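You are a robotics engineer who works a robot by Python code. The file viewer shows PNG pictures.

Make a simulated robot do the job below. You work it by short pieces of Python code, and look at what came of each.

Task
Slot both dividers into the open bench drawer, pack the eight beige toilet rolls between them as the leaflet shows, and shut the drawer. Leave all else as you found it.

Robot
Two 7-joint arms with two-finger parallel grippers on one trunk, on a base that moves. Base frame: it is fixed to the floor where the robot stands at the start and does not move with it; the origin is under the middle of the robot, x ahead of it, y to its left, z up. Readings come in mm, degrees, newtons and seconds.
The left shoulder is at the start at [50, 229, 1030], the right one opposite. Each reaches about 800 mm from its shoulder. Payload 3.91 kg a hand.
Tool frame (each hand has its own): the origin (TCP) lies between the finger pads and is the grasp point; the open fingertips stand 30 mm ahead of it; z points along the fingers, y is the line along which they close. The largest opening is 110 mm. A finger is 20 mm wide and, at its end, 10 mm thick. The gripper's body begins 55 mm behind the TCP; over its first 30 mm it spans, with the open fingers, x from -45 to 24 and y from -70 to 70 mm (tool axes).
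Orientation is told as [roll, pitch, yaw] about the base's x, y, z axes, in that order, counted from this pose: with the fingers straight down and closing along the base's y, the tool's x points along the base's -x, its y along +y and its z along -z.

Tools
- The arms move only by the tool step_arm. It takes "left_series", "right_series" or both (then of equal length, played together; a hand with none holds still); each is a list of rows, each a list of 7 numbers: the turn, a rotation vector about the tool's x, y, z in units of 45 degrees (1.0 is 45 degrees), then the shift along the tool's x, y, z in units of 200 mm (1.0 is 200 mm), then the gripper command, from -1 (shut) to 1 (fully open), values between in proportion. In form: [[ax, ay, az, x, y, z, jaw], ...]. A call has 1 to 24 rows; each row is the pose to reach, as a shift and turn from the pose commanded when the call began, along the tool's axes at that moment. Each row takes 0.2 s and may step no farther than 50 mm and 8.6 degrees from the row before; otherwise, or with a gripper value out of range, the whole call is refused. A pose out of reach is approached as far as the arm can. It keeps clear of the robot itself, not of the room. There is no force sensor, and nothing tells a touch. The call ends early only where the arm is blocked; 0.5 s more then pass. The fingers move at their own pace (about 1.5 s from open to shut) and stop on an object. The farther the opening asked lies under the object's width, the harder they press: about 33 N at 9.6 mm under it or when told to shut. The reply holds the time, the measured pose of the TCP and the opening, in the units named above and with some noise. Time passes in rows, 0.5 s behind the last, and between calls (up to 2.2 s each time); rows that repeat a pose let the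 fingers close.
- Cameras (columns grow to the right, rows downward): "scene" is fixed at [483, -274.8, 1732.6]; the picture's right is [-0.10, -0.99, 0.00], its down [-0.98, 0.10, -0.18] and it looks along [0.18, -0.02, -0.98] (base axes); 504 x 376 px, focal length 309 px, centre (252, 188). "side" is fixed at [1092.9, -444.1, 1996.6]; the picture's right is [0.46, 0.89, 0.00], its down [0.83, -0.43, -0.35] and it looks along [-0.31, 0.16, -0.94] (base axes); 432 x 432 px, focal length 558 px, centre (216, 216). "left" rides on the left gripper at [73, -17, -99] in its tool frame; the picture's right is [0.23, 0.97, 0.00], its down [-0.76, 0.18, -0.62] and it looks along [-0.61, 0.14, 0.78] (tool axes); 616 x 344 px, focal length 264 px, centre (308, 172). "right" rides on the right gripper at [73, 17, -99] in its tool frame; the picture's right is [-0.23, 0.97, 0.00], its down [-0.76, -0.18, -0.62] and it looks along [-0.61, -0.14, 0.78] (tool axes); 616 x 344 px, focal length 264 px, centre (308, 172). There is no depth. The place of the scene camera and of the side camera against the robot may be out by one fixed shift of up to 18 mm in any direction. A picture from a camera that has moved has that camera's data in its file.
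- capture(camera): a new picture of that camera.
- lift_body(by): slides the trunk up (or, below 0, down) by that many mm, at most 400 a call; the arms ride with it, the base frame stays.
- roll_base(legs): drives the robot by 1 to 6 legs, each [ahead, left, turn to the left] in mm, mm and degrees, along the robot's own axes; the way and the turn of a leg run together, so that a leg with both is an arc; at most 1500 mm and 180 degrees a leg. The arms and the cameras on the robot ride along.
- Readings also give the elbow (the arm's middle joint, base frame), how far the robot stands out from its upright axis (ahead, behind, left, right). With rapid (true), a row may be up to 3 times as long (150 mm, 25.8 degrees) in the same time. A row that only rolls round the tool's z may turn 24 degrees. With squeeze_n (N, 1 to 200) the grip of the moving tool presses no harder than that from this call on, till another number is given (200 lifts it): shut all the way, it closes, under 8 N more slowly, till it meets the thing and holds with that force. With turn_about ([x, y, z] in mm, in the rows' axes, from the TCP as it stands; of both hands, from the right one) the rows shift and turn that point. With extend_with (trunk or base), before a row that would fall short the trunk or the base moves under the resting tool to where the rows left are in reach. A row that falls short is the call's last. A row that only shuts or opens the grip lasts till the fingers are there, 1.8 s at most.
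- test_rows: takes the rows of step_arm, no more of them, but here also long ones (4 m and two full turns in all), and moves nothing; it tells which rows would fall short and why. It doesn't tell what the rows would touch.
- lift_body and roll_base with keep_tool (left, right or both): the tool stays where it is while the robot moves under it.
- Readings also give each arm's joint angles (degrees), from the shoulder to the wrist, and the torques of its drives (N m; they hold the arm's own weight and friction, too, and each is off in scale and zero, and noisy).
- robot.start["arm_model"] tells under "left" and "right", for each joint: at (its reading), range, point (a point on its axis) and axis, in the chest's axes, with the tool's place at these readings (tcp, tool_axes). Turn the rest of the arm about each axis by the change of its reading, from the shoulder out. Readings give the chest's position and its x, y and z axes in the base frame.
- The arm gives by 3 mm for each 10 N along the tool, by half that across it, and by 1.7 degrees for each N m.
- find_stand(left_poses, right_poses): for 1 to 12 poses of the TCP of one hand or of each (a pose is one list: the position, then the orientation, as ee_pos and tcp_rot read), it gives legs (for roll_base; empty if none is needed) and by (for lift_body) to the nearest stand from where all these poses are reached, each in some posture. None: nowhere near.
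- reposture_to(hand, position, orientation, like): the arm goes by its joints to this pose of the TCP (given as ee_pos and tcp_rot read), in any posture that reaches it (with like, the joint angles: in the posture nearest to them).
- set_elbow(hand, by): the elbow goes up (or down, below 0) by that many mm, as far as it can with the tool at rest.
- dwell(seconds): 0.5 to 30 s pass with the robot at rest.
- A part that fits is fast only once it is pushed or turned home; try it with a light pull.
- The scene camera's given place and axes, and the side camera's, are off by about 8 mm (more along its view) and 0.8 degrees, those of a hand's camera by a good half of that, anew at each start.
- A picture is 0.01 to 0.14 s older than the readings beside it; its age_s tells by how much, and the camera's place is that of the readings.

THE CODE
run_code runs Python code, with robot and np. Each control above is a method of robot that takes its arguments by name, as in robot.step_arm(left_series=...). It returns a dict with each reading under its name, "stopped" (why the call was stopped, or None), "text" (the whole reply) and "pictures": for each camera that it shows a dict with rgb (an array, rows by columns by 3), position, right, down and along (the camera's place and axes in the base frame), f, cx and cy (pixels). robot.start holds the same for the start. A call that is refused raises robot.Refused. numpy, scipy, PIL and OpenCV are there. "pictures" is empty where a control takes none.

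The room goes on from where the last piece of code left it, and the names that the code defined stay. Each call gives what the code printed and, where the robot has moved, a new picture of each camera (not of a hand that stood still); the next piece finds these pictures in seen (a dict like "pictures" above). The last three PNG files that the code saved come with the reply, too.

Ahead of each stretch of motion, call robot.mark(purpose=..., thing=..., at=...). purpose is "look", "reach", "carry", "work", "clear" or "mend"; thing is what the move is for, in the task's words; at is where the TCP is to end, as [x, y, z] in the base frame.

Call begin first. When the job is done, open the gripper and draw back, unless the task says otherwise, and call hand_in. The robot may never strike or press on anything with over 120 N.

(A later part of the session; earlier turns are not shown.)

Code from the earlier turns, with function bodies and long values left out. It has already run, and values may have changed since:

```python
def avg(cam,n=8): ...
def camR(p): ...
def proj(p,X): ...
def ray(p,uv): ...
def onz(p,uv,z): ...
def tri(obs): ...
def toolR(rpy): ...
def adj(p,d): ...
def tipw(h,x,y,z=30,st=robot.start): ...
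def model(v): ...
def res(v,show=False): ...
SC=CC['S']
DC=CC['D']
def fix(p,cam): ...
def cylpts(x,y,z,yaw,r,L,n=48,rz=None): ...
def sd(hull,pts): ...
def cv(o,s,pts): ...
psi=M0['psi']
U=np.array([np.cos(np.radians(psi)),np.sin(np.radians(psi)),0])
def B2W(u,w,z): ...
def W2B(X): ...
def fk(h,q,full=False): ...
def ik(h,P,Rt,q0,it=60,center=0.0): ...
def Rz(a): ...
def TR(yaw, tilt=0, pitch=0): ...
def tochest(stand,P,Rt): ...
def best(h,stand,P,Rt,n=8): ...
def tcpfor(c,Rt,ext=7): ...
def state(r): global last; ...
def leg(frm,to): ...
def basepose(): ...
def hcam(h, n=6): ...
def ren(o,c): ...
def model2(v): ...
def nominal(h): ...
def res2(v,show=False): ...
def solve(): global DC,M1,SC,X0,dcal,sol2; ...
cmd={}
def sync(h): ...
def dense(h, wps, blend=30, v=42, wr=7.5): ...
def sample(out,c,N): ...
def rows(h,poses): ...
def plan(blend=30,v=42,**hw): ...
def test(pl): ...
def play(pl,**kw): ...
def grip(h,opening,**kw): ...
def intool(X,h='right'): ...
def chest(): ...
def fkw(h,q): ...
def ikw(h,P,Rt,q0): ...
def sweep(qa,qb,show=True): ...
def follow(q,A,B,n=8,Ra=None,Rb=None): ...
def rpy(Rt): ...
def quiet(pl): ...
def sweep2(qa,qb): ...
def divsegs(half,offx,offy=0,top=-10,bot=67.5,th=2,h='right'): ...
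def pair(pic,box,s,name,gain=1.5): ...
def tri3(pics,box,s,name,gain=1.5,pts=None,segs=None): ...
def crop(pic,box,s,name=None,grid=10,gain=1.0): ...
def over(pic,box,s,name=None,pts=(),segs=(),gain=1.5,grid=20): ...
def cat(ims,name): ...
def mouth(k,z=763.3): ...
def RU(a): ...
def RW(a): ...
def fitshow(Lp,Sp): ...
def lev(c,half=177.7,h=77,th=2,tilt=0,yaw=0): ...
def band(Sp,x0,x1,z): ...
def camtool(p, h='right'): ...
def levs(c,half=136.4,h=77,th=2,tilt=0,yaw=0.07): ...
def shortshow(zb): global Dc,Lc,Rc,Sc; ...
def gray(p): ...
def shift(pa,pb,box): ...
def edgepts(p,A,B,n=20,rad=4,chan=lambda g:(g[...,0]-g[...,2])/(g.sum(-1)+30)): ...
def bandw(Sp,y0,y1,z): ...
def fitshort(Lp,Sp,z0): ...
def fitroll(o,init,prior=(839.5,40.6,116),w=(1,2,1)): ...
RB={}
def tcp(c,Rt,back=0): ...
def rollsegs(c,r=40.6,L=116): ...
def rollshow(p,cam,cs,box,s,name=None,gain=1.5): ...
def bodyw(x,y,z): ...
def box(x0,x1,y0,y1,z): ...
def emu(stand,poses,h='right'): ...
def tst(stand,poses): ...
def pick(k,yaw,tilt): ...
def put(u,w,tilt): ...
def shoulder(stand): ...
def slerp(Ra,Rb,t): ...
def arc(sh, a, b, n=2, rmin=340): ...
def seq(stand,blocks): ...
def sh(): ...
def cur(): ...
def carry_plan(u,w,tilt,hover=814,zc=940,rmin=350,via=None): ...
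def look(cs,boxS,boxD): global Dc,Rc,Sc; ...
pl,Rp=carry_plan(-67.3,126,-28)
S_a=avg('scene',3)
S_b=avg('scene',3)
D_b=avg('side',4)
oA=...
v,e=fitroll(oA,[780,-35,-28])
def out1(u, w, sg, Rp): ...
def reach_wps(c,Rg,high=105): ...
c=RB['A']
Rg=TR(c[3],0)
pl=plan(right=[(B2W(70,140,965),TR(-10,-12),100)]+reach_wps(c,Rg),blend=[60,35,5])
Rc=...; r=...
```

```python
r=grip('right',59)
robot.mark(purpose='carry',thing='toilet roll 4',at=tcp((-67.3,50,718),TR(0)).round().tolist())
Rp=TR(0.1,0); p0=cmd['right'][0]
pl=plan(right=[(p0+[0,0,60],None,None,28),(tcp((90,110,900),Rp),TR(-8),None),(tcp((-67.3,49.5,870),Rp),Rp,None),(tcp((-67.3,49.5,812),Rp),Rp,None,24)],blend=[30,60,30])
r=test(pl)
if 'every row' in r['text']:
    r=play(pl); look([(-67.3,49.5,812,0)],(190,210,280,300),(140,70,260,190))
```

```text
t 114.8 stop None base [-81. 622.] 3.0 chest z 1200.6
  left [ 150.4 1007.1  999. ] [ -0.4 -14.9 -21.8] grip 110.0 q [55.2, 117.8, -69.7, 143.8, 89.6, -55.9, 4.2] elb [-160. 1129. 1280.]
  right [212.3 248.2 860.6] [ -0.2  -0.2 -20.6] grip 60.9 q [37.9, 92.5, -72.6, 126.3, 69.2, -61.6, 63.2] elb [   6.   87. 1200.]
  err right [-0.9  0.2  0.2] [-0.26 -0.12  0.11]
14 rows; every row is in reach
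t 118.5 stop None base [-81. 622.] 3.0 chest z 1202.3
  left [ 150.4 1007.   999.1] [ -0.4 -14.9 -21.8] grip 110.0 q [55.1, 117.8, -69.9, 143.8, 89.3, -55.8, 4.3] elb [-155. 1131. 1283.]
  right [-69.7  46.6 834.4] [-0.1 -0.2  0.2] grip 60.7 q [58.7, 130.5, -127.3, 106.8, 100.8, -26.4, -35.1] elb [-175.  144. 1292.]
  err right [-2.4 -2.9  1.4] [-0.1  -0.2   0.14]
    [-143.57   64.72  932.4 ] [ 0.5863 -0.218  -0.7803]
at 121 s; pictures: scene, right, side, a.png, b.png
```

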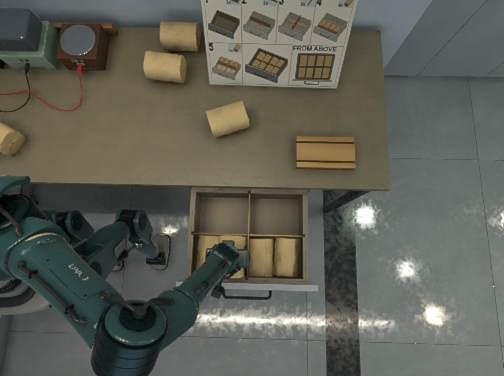

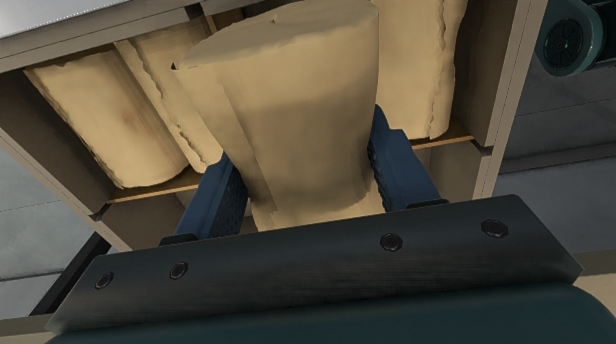

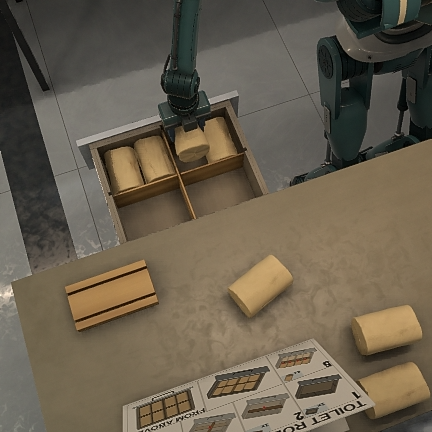

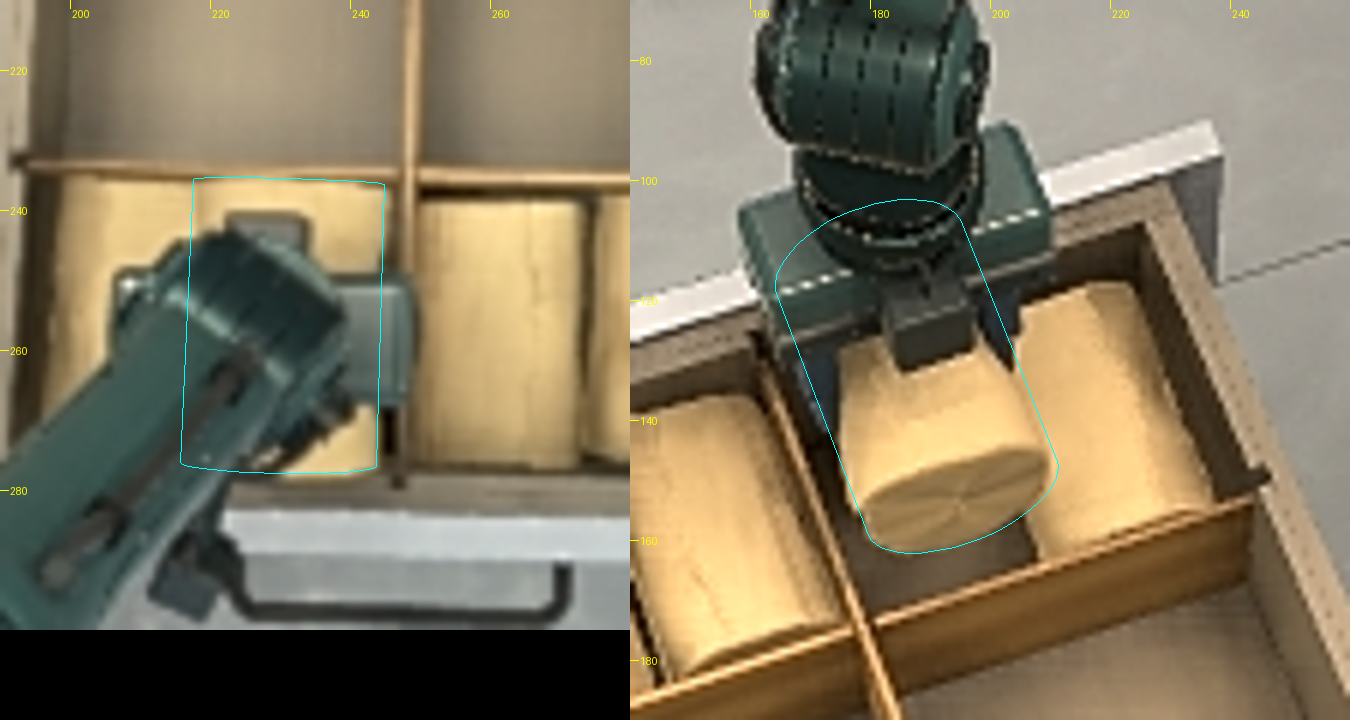

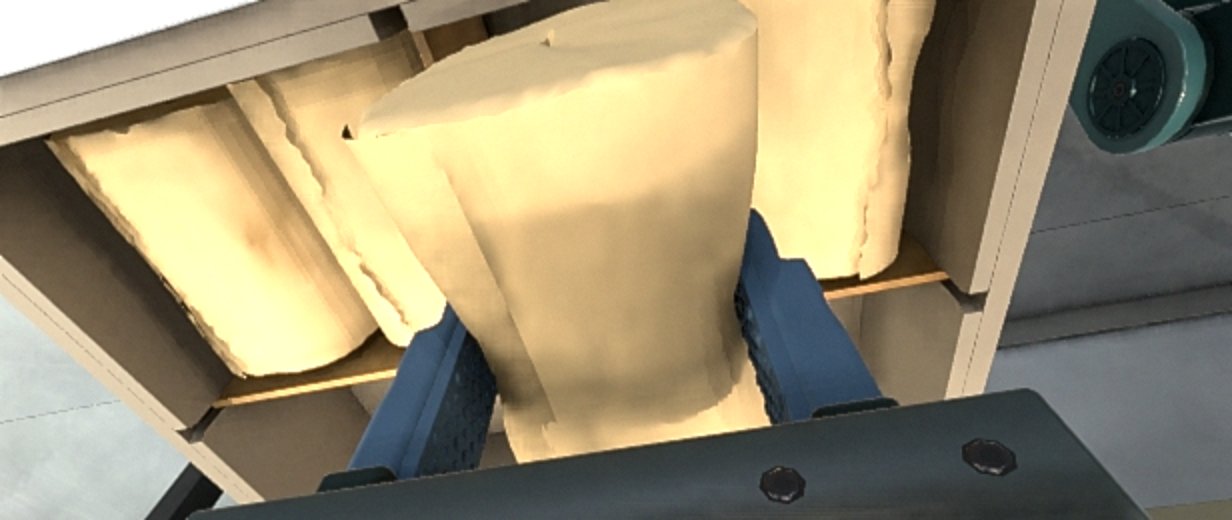

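```python
def put2(u,w,sg,Rp,thing):
    # second roll of a pair; sg=+1 if the first roll lies at +w
    pl=plan(right=[(tcp((u,w-sg*1,760),Rp),Rp,None,20),(tcp((u,w,721),Rp),Rp,None,11)],blend=5)
    pl2ok=quiet(pl)
    if 'every row' not in pl2ok: print(pl2ok); return False
    r=play(pl)
    a=crop(hcam('right',1),(0,0,616,260),1.3,gain=2.0,grid=0)
    if abs(r['right_ee_pos'][2]-cmd['right'][0][2])>11: a.save('b.png'); print('held high'); return False
    robot.mark(purpose='clear',thing=thing,at=tcp((u,w+sg*5,870),Rp).round().tolist())
    r=play(plan(right=[(tcp((u,w+sg*5,722),Rp),Rp,76,2.0),(tcp((u,w+sg*4.5,762),Rp),Rp,None,14),(tcp((u,w+sg*4.5,870),Rp),Rp,84,38)],blend=[0.5,8]))
    cat([a,crop(hcam('right',1),(0,0,616,260),1.3,gain=2.0,grid=0)],'b.png'); return True
ok=put2(-65.5,51.5,1,Rp,'toilet roll 4')
Dc=avg('side',3); rollshow(Dc,'side',[(-67.3,129,708,0),(-67.3,46,708,0)],(90,90,270,210),7,'a.png')
```

```text
t 122.4 stop None base [-81. 622.] 3.0 chest z 1202.0
  left [ 150.4 1007.   999.1] [ -0.4 -14.9 -21.8] grip 110.0 q [55.2, 117.9, -69.7, 143.8, 89.6, -55.9, 4.2] elb [-158. 1129. 1276.]
  right [-65.   49.8 744.4] [ 0.  -0.3  0.2] grip 60.3 q [60.7, 108.6, -146.1, 95.2, 124.6, -6.8, -47.3] elb [ -87.   94. 1228.]
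  err right [ 0.5 -1.7  2.4] [ 0.   -0.3   0.14]
    [-139.22   66.18  842.8 ] [ 0.5865 -0.2175 -0.7802]
t 124.9 stop None base [-81. 622.] 3.0 chest z 1203.1
  left [ 150.4 1007.   999. ] [ -0.4 -14.9 -21.8] grip 110.0 q [55.0, 117.7, -70.0, 143.8, 89.2, -55.7, 4.4] elb [-159. 1131. 1283.]
  right [-66.7  55.4 891.1] [ 0.  -0.2 -0.1] grip 84.8 q [37.0, 133.4, -115.2, 114.0, 122.2, -20.3, -48.6] elb [-131.  153. 1358.]
  err right [-1.2 -0.6  0.1] [ 0.   -0.2  -0.16]
    [-141.64   71.62  990.6 ] [ 0.5865 -0.2197 -0.7796]
at 125 s; pictures: scene, right, side, b.png, a.png
```

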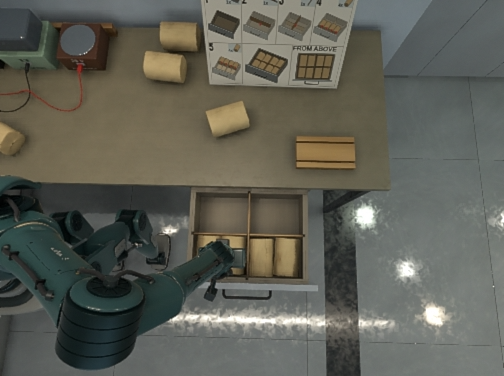

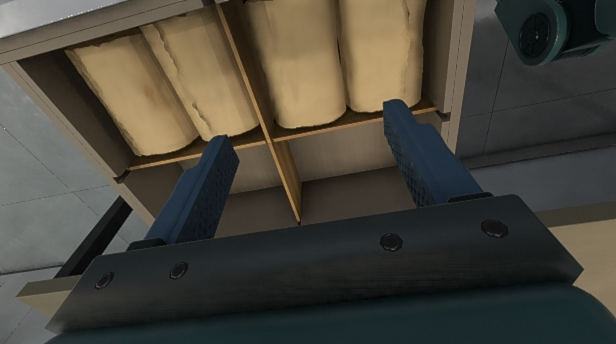

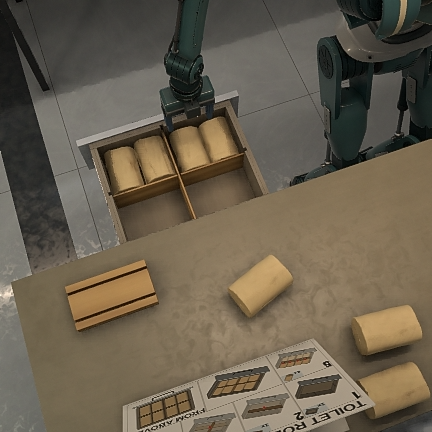

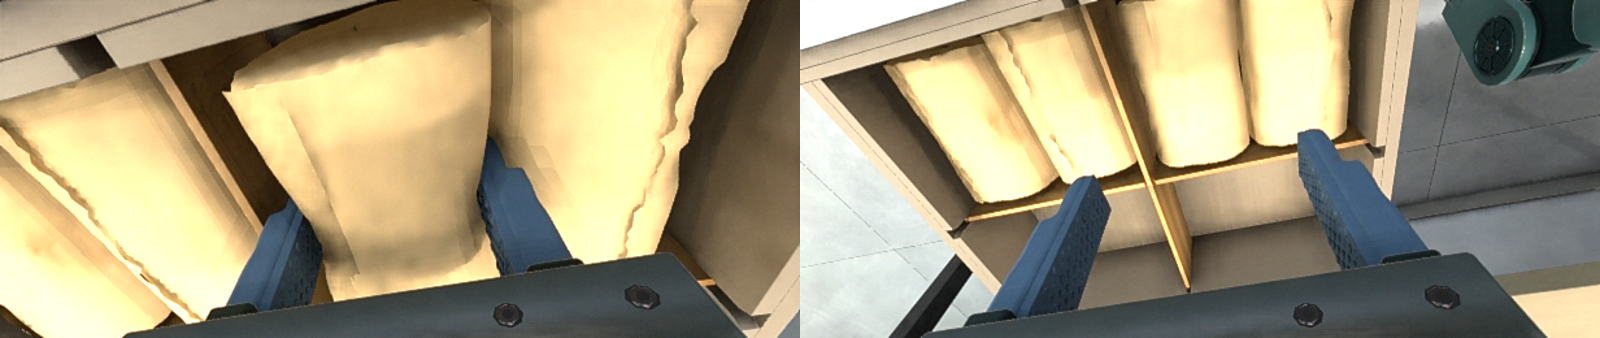

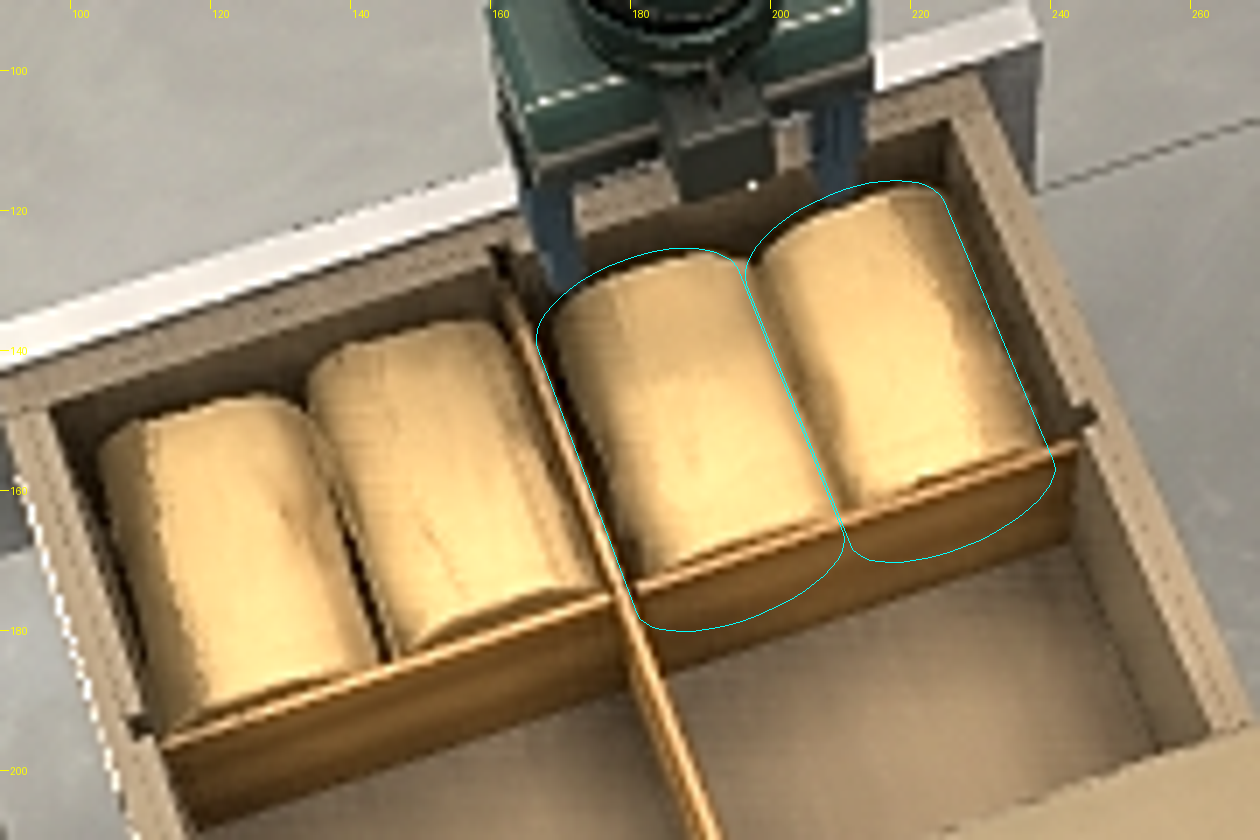

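```python
def reach_plan(k,yaw,tilt,rmin=350,zt=965):
    c=RB[k]; Rg=TR(yaw,tilt); w=reach_wps(c,Rg); a=cur(); b=(w[0][0],Rg)
    vs=arc(sh(),a,b,3,rmin)
    vs=[(np.r_[p[:2],max(p[2],zt if W2B(p)[0]>110 else p[2])],R_) for p,R_ in vs]
    print([W2B(x[0]).round().tolist() for x in vs+w])
    return plan(right=[(p,R_,100) for p,R_ in vs]+w,blend=[70]*3+[35,5]),Rg
for k,yaw,tilt in(('B',RB['B'][3]-180,0),('H',RB['H'][3],0),('H',RB['H'][3],-20),('H',RB['H'][3],20),('E',RB['E'][3]-180,-25),('F',RB['F'][3]-180,-30)):
    pl,Rg=reach_plan(k,yaw,tilt); print(k,tilt,len(pl['right']),quiet(pl))
```

```text
[[20.0, 48.0, 909.0], [143.0, 64.0, 965.0], [247.0, 68.0, 965.0], [351.0, 72.0, 965.0], [351.0, 72.0, 905.0], [351.0, 72.0, 860.0]]
B 0 15 every row is in reach
[[155.0, 93.0, 965.0], [304.0, 262.0, 965.0], [319.0, 487.0, 965.0], [283.0, 791.0, 965.0], [283.0, 791.0, 905.0], [283.0, 791.0, 860.0]]
H 0 28 every row is in reach
[[128.0, 98.0, 965.0], [264.0, 253.0, 965.0], [288.0, 463.0, 965.0], [322.0, 771.0, 958.0], [303.0, 780.0, 901.0], [290.0, 787.0, 859.0]]
H -20 27 every row is in reach
[[182.0, 89.0, 965.0], [342.0, 274.0, 965.0], [341.0, 512.0, 965.0], [245.0, 810.0, 958.0], [263.0, 801.0, 901.0], [277.0, 794.0, 859.0]]
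H 20 30 every row is in reach
[[81.0, 67.0, 903.0], [220.0, 121.0, 965.0], [332.0, 203.0, 965.0], [472.0, 286.0, 953.0], [498.0, 284.0, 899.0], [517.0, 282.0, 858.0]]
E -25 20 right hand would fall short: row 19, 20 (row 19: joint 1, 2 at its end (1 is at the shoulder); short by 17.0 mm and 0.0 degrees; another posture of the arm reaches the last pose; with extend_with the robot looks for a place from which the rows are in reach)
[[79.0, 69.0, 901.0], [219.0, 121.0, 965.0], [418.0, 211.0, 965.0], [575.0, 242.0, 948.0], [605.0, 241.0, 896.0], [627.0, 241.0, 857.0]]
F -30 22 every row is in reach
at 125 s; pictures: scene, side
```

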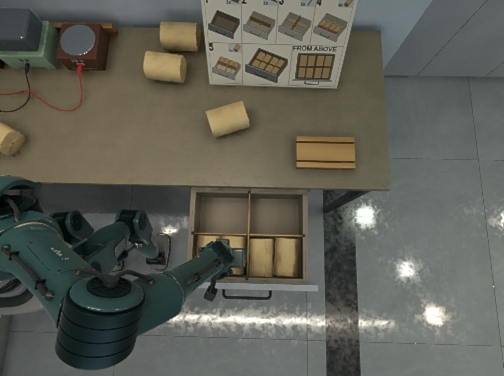

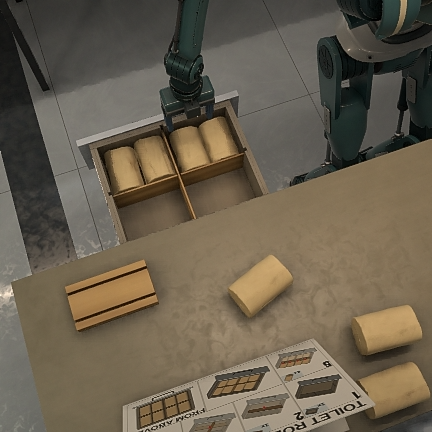

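```python
pl,Rg=reach_plan('B',RB['B'][3]-180,0); c=RB['B']
Rp=TR(0.1,28)
full=[(p,R_) for p,R_,j in pl['right'][::2]]+[pl['right'][-1][:2],(tcp(c[:3],Rg)+[0,0,70],Rg),(tcp((65.4,-126,880),Rp),Rp),(tcp((65.4,-126,708),Rp),Rp),(tcp((65.4,-116,850),Rp),Rp)]
t=robot.test_rows(right_series=rows('right',[(p,R_,80) for p,R_ in full]))['text']; print(t)
if 'every row' in t:
    robot.mark(purpose='reach',thing='toilet roll 5',at=tcp(c[:3],Rg).round().tolist())
    r=play(pl); Rc=hcam('right',2); rollshow(Rc,'right',[c],(120,0,500,240),3,'a.png')
```

```text
[[20.0, 48.0, 909.0], [143.0, 64.0, 965.0], [247.0, 68.0, 965.0], [351.0, 72.0, 965.0], [351.0, 72.0, 905.0], [351.0, 72.0, 860.0]]
every row is in reach
t 128.5 stop None base [-81. 622.] 3.0 chest z 1201.2
  left [ 150.4 1007.1  999. ] [ -0.4 -14.9 -21.8] grip 110.0 q [55.1, 117.8, -69.8, 143.8, 89.4, -55.8, 4.3] elb [-161. 1132. 1282.]
  right [349.4  69.8 859.6] [ -0.1   0.3 -69.4] grip 98.7 q [-61.4, 122.0, 2.9, 72.8, 138.1, -42.2, 52.5] elb [ 151.  142. 1264.]
  err right [-1.3 -2.3 -0.3] [ 0.25  0.2  -0.1 ]
    [340.54 144.96 960.  ] [ 0.0011 -0.6199 -0.7847]
    [340.54 144.96 960.  ] [ 0.0011 -0.6199 -0.7847]
at 129 s; pictures: scene, right, side, a.png
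```

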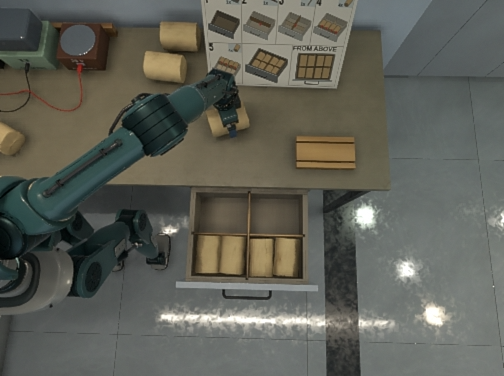

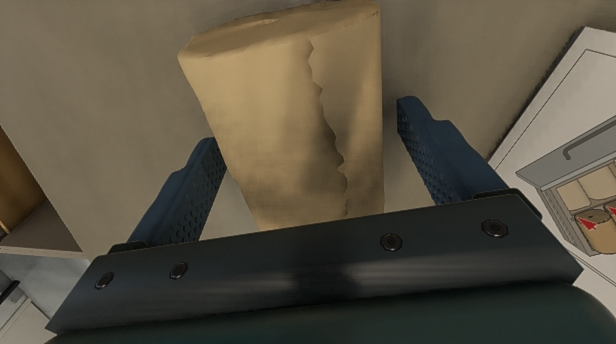

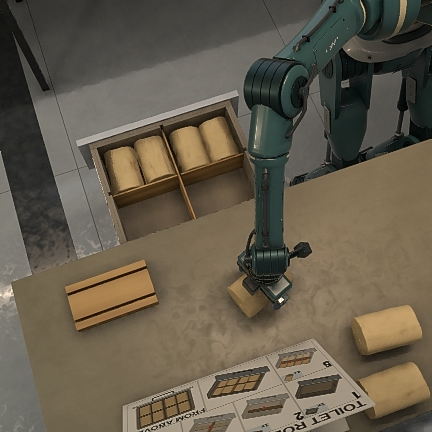

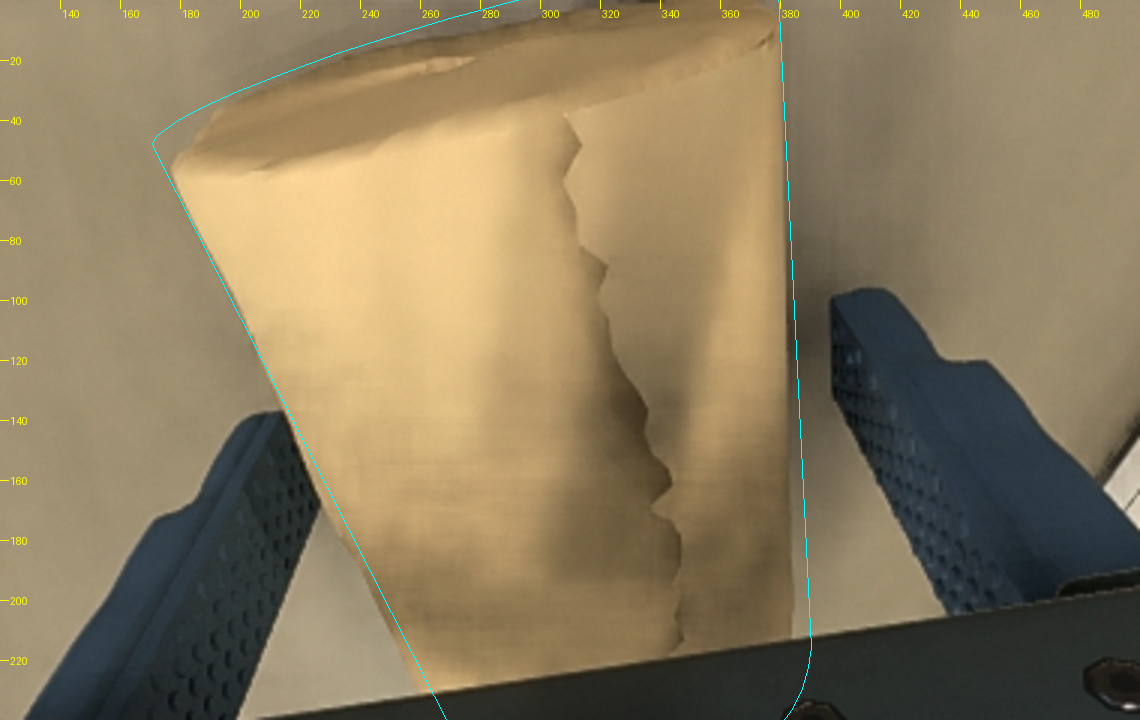

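```python
r=grip('right',59)
robot.mark(purpose='carry',thing='toilet roll 5',at=tcp((65.4,-126,708),Rp).round().tolist())
p0=cmd['right'][0]
pl=plan(right=[(p0+[0,0,70],None,None,28),(tcp((65.4,-125,895),Rp),Rp,None),(tcp((65.4,-125,814),Rp),Rp,None,24)],blend=[30,35])
r=test(pl)
if 'every row' in r['text']:
    r=play(pl); look([(65.4,-125,814,0)],(240,170,330,260),(80,140,200,260))
```

```text
t 130.3 stop None base [-81. 622.] 3.0 chest z 1201.2
  left [ 150.4 1007.1  999. ] [ -0.4 -14.9 -21.8] grip 110.0 q [55.1, 117.8, -69.8, 143.8, 89.4, -55.8, 4.3] elb [-161. 1132. 1282.]
  right [348.3  71.8 862. ] [  0.2  -0.1 -69.3] grip 60.6 q [-60.6, 122.0, 2.2, 73.6, 137.5, -41.4, 53.2] elb [ 150.  144. 1268.]
  err right [-2.4 -0.2  2.1] [-0.02 -0.22 -0.  ]
16 rows; every row is in reach
t 134.3 stop None base [-81. 622.] 3.0 chest z 1203.1
  left [ 150.4 1007.   999.1] [ -0.4 -14.9 -21.8] grip 110.0 q [55.0, 117.7, -70.0, 143.8, 89.2, -55.7, 4.3] elb [-159. 1133. 1283.]
  right [  65.2 -117.2  833.1] [-28.1   0.1   0.1] grip 60.5 q [-3.0, 106.0, -77.1, 85.1, 57.6, -13.5, 34.4] elb [   5.   92. 1271.]
  err right [-0.2 -2.   0.6] [-0.1   0.1   0.04]
    [ -8.28 -54.87 912.6 ] [ 0.5403 -0.5646 -0.6239]
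at 134 s; pictures: scene, right, side, a.png, b.png
```

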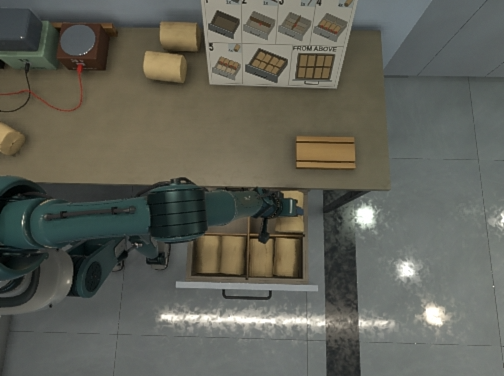

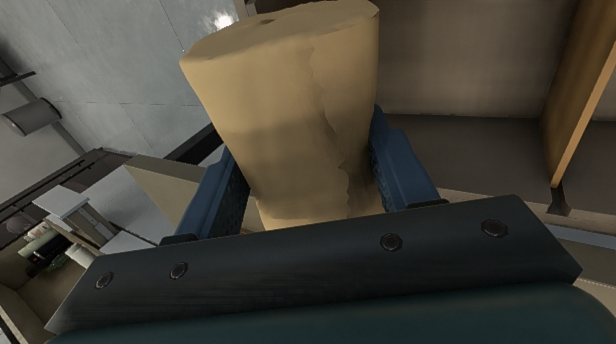

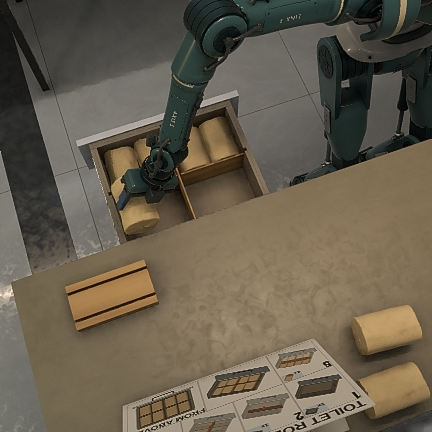

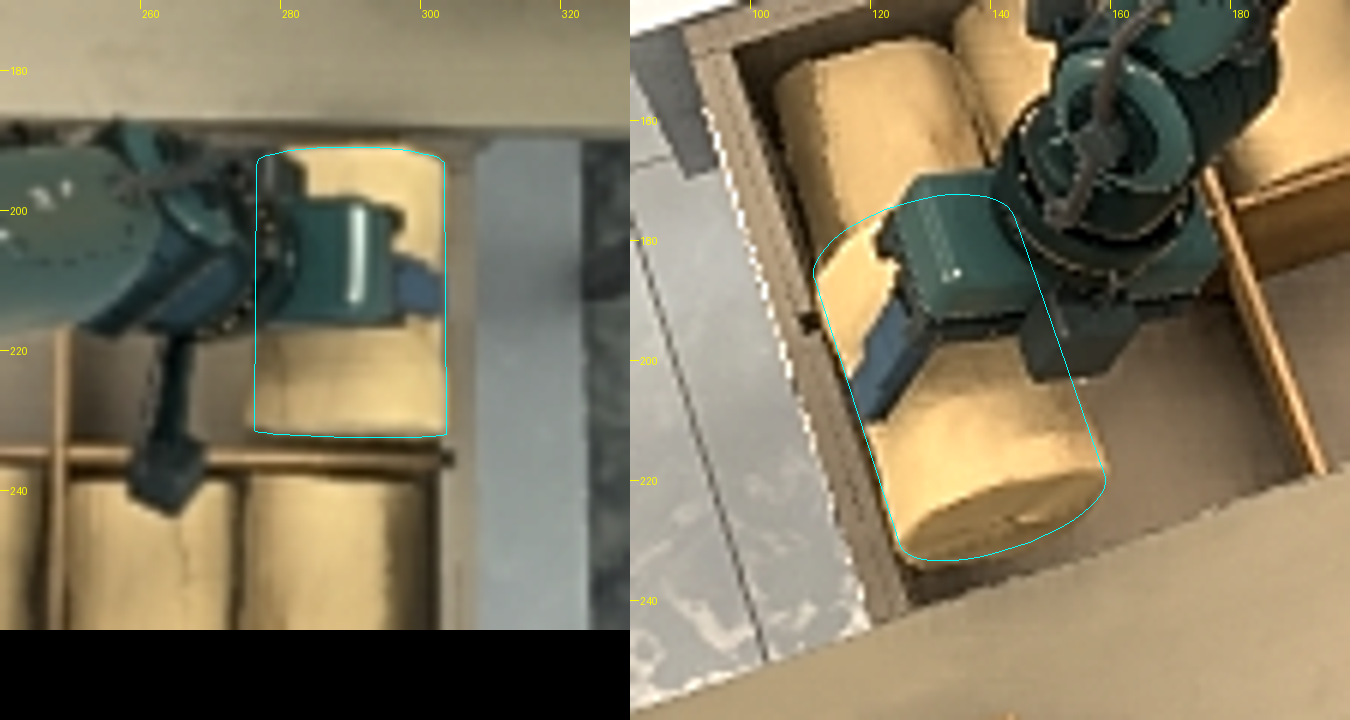

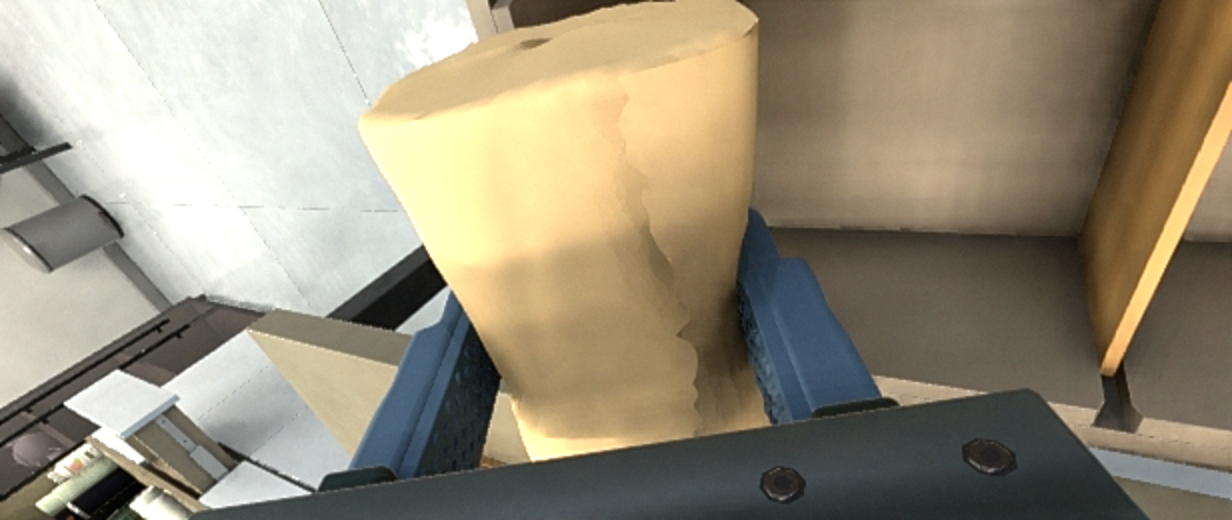

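```python
def put1(u,w,sg,Rp,thing):
    pl=plan(right=[(tcp((u,w,735),Rp),Rp,None,24),(tcp((u,w,708),Rp),Rp,None,14)],blend=5)
    t=quiet(pl)
    if 'every row' not in t: print(t); return False
    r=play(pl)
    if abs(r['right_ee_pos'][2]-cmd['right'][0][2])>8: print('held high'); return False
    robot.mark(purpose='clear',thing=thing,at=tcp((u,w-sg*10,850),Rp).round().tolist())
    grip('right',77); play(out1(u,w,sg,Rp)); return True
ok=put1(65,-126,-1,Rp,'toilet roll 5')
Rc=hcam('right',1); rollshow(Rc,'right',[(65.4,-128,708,0)],(0,0,616,260),2,'b.png',gain=1.8)
for k,yaw,tilt in(('H',RB['H'][3],0),('H',RB['H'][3],-20),('E',RB['E'][3]-180,-15),('E',RB['E'][3]-180,-25)):
    pl,Rg=reach_plan(k,yaw,tilt); print(k,tilt,len(pl['right']),quiet(pl))
```

```text
t 136.3 stop None base [-81. 622.] 3.0 chest z 1203.1
  left [ 150.4 1007.1  999. ] [ -0.4 -14.9 -21.8] grip 110.0 q [55.0, 117.7, -70.0, 143.8, 89.2, -55.7, 4.4] elb [-159. 1133. 1283.]
  right [  63.2 -117.2  726.9] [-28.1   0.1   0.1] grip 60.6 q [-1.5, 86.5, -76.5, 66.6, 52.9, -14.5, 34.2] elb [   1.   90. 1163.]
  err right [-1.8 -1.1  0.4] [-0.1   0.1   0.04]
t 136.9 stop None base [-81. 622.] 3.0 chest z 1203.0
  left [ 150.3 1007.4  998.8] [ -0.5 -14.9 -21.8] grip 110.0 q [55.0, 117.7, -70.0, 143.8, 89.2, -55.7, 4.4] elb [-159. 1133. 1283.]
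  right [  63.5 -116.2  725.9] [-28.   0.   0.] grip 75.8 q [-1.5, 86.4, -76.5, 66.8, 52.8, -14.6, 34.4] elb [   4.   92. 1161.]
  err right [-1.5 -0.1 -0.6] [-0.   -0.   -0.06]
t 139.4 stop None base [-81. 622.] 3.0 chest z 1203.1
  left [ 150.4 1007.1  999. ] [ -0.4 -14.9 -21.8] grip 110.0 q [55.0, 117.7, -70.0, 143.8, 89.2, -55.7, 4.4] elb [-159. 1133. 1283.]
  right [  61.8 -104.9  868.1] [-28.2  -0.2   0. ] grip 91.7 q [-5.1, 113.3, -77.0, 92.1, 54.5, -12.0, 40.1] elb [  14.  104. 1309.]
  err right [-3.2  1.2 -0.4] [-0.2  -0.2  -0.06]
    [-10.21 -43.02 948.  ] [ 0.5412 -0.5658 -0.622 ]
[[235.0, 77.0, 965.0], [335.0, 272.0, 965.0], [320.0, 492.0, 965.0], [283.0, 791.0, 965.0], [283.0, 791.0, 905.0], [283.0, 791.0, 860.0]]
H 0 29 every row is in reach
[[211.0, 77.0, 965.0], [300.0, 260.0, 965.0], [269.0, 558.0, 965.0], [322.0, 771.0, 958.0], [303.0, 780.0, 901.0], [290.0, 787.0, 859.0]]
H -20 28 every row is in reach
[[156.0, -4.0, 965.0], [260.0, 98.0, 965.0], [373.0, 196.0, 965.0], [493.0, 284.0, 961.0], [508.0, 283.0, 903.0], [520.0, 282.0, 859.0]]
E -15 20 every row is in reach
[[152.0, 1.0, 965.0], [251.0, 106.0, 965.0], [360.0, 202.0, 965.0], [472.0, 286.0, 953.0], [498.0, 284.0, 899.0], [517.0, 282.0, 858.0]]
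E -25 20 right hand would fall short: row 19, 20 (row 19: joint 1, 2 at its end (1 is at the shoulder); short by 17.0 mm and 0.0 degrees; another posture of the arm reaches the last pose; with extend_with the robot looks for a place from which the rows are in reach)
at 139 s; pictures: scene, right, side, b.png
```

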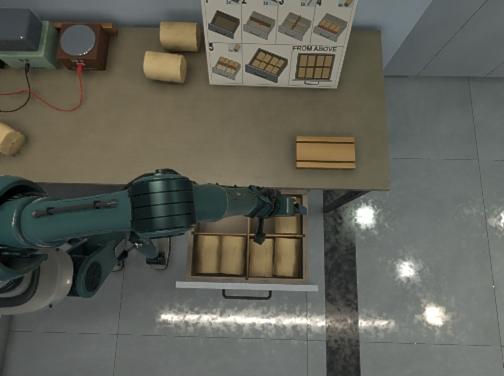

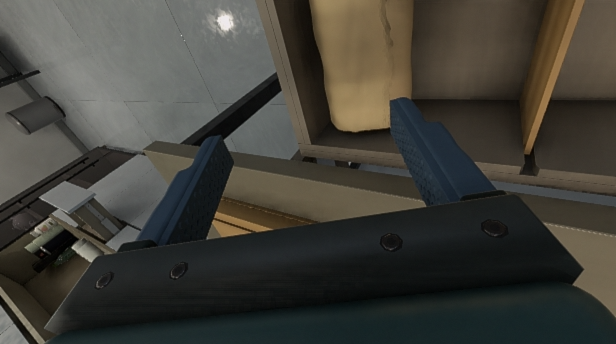

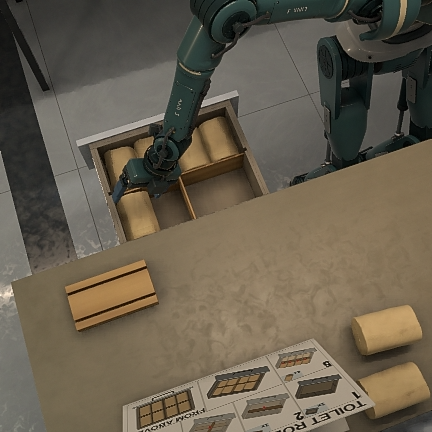

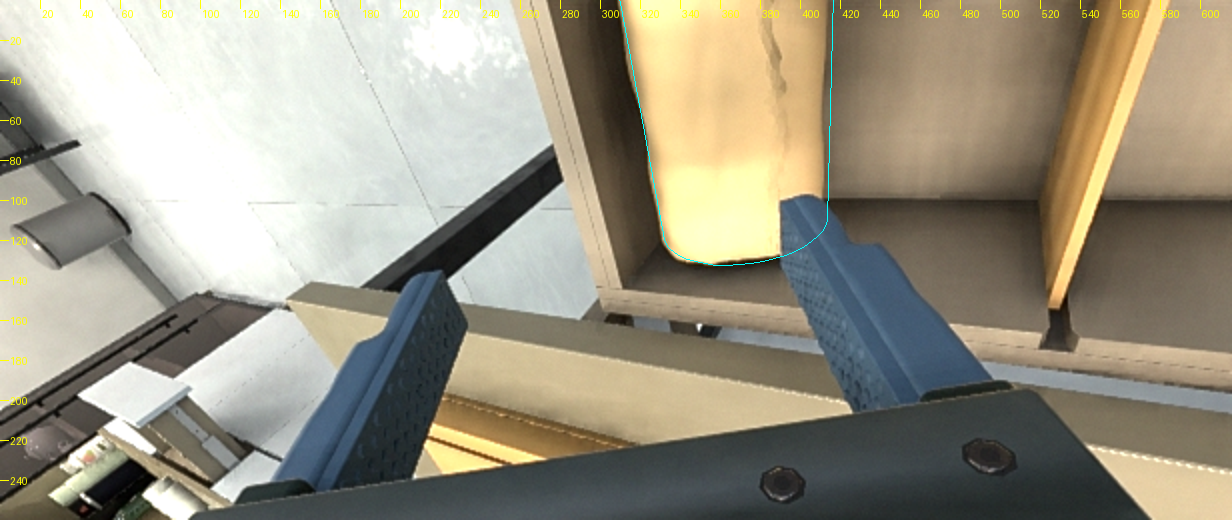

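```python
c=RB['E']; pl,Rg=reach_plan('E',c[3]-180,-14); Rp=TR(0.1,0)
full=[(p,R_) for p,R_,j in pl['right'][::2]]+[pl['right'][-1][:2],(tcp(c[:3],Rg)+[0,0,70],Rg),(tcp((65.4,-50,880),Rp),Rp),(tcp((65.4,-50,720),Rp),Rp),(tcp((65.4,-55,870),Rp),Rp)]
t=robot.test_rows(right_series=rows('right',[(p,R_,80) for p,R_ in full]))['text']; print(t)
if 'every row' in t:
    robot.mark(purpose='reach',thing='toilet roll 6',at=tcp(c[:3],Rg).round().tolist())
    r=play(pl); Rc=hcam('right',2); rollshow(Rc,'right',[c,RB['F']],(120,0,616,260),3,'a.png')
```

```text
[[157.0, -5.0, 965.0], [261.0, 97.0, 965.0], [374.0, 195.0, 965.0], [495.0, 284.0, 961.0], [509.0, 283.0, 903.0], [520.0, 282.0, 859.0]]
every row is in reach
t 144.7 stop None base [-81. 622.] 3.0 chest z 1202.6
  left [ 150.4 1007.2  999. ] [ -0.4 -14.9 -21.8] grip 110.0 q [55.0, 117.8, -69.9, 143.8, 89.3, -55.8, 4.3] elb [-159. 1132. 1280.]
  right [520.1 280.8 860. ] [ 14.2   0.1 -95.2] grip 98.8 q [45.4, 38.9, -37.9, 67.7, 47.1, -80.1, 110.3] elb [ 181.  222. 1040.]
  err right [-0.1 -0.8  0.8] [ 0.08 -0.21  0.26]
    [518.68 354.05 961.5 ] [-0.0782 -0.6035 -0.7935]
    [518.68 354.05 961.5 ] [-0.0782 -0.6035 -0.7935]
at 145 s; pictures: scene, right, side, a.png
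```

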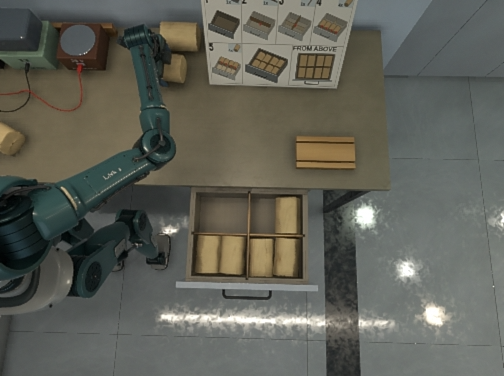

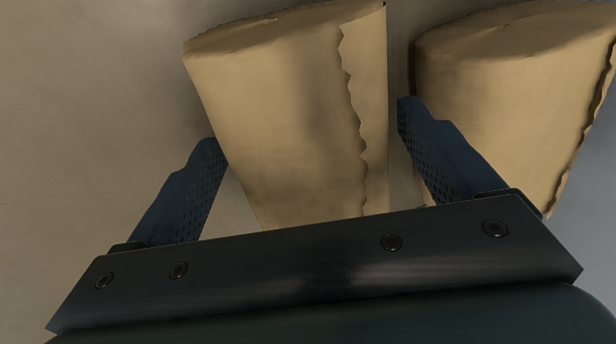

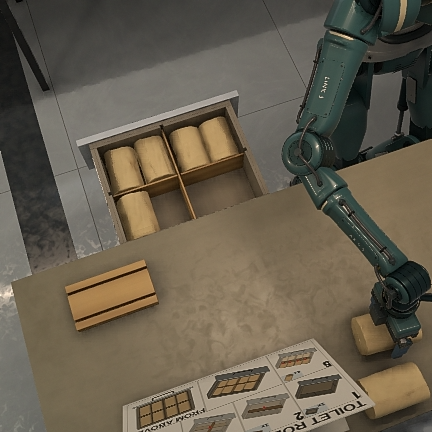

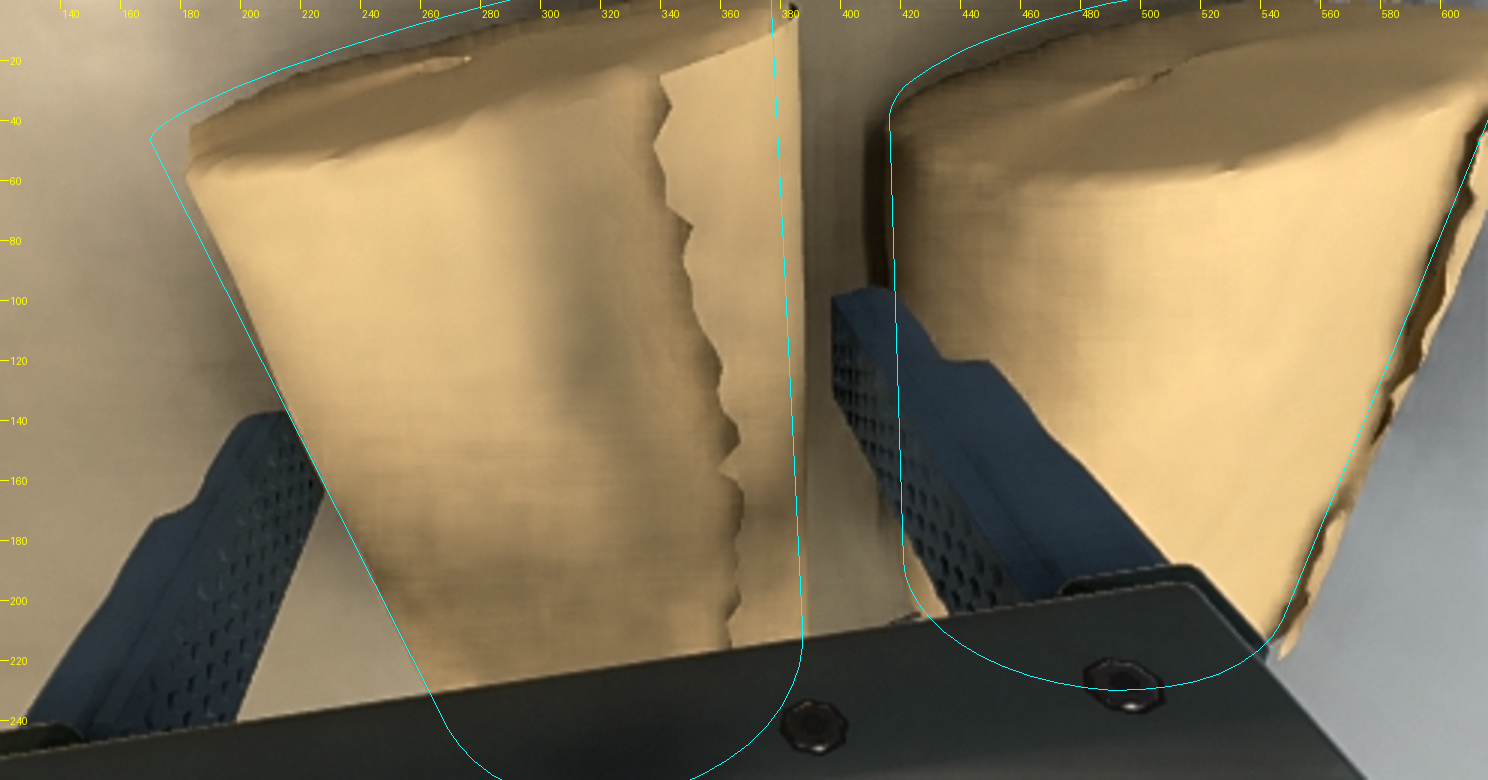

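```python
r=grip('right',59)
robot.mark(purpose='carry',thing='toilet roll 6',at=tcp((65.4,-50,720),Rp).round().tolist())
p0=cmd['right'][0]
pl=plan(right=[(p0+[0,0,70]-12*U,None,None,28),(tcp((340,190,905),Rp),TR(-62,-8),None),(tcp((65.4,-49,895),Rp),Rp,None),(tcp((65.4,-49,812),Rp),Rp,None,24)],blend=[30,70,35])
r=test(pl)
if 'every row' in r['text']:
    r=play(pl); look([(65.4,-49,812,0)],(230,170,320,260),(100,130,220,250))
```

```text
t 146.3 stop None base [-81. 622.] 3.0 chest z 1202.6
  left [ 150.4 1007.1  999. ] [ -0.4 -14.9 -21.8] grip 110.0 q [55.0, 117.8, -69.9, 143.8, 89.3, -55.8, 4.3] elb [-159. 1132. 1280.]
  right [519.3 279.5 860.9] [ 14.2   0.1 -95.6] grip 60.4 q [45.2, 39.0, -37.8, 67.9, 47.0, -80.2, 110.7] elb [ 177.  222. 1038.]
  err right [-1.  -2.1  1.7] [ 0.08 -0.21 -0.14]
20 rows; every row is in reach
t 150.8 stop None base [-81. 622.] 3.0 chest z 1201.8
  left [ 150.4 1007.   999.1] [ -0.4 -14.9 -21.8] grip 110.0 q [55.1, 117.8, -69.8, 143.8, 89.5, -55.9, 4.2] elb [-159. 1130. 1282.]
  right [ 64.4 -50.2 832.5] [-0.1  0.  -0.1] grip 60.2 q [38.6, 107.7, -102.2, 81.3, 128.8, -35.5, -45.7] elb [ -54.   93. 1255.]
  err right [-1.  -1.2 -0.5] [-0.1  -0.   -0.16]
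    [ -7.56 -31.49 930.7 ] [ 0.5829 -0.2197 -0.7823]
at 152 s; pictures: scene, right, side, a.png, b.png
```

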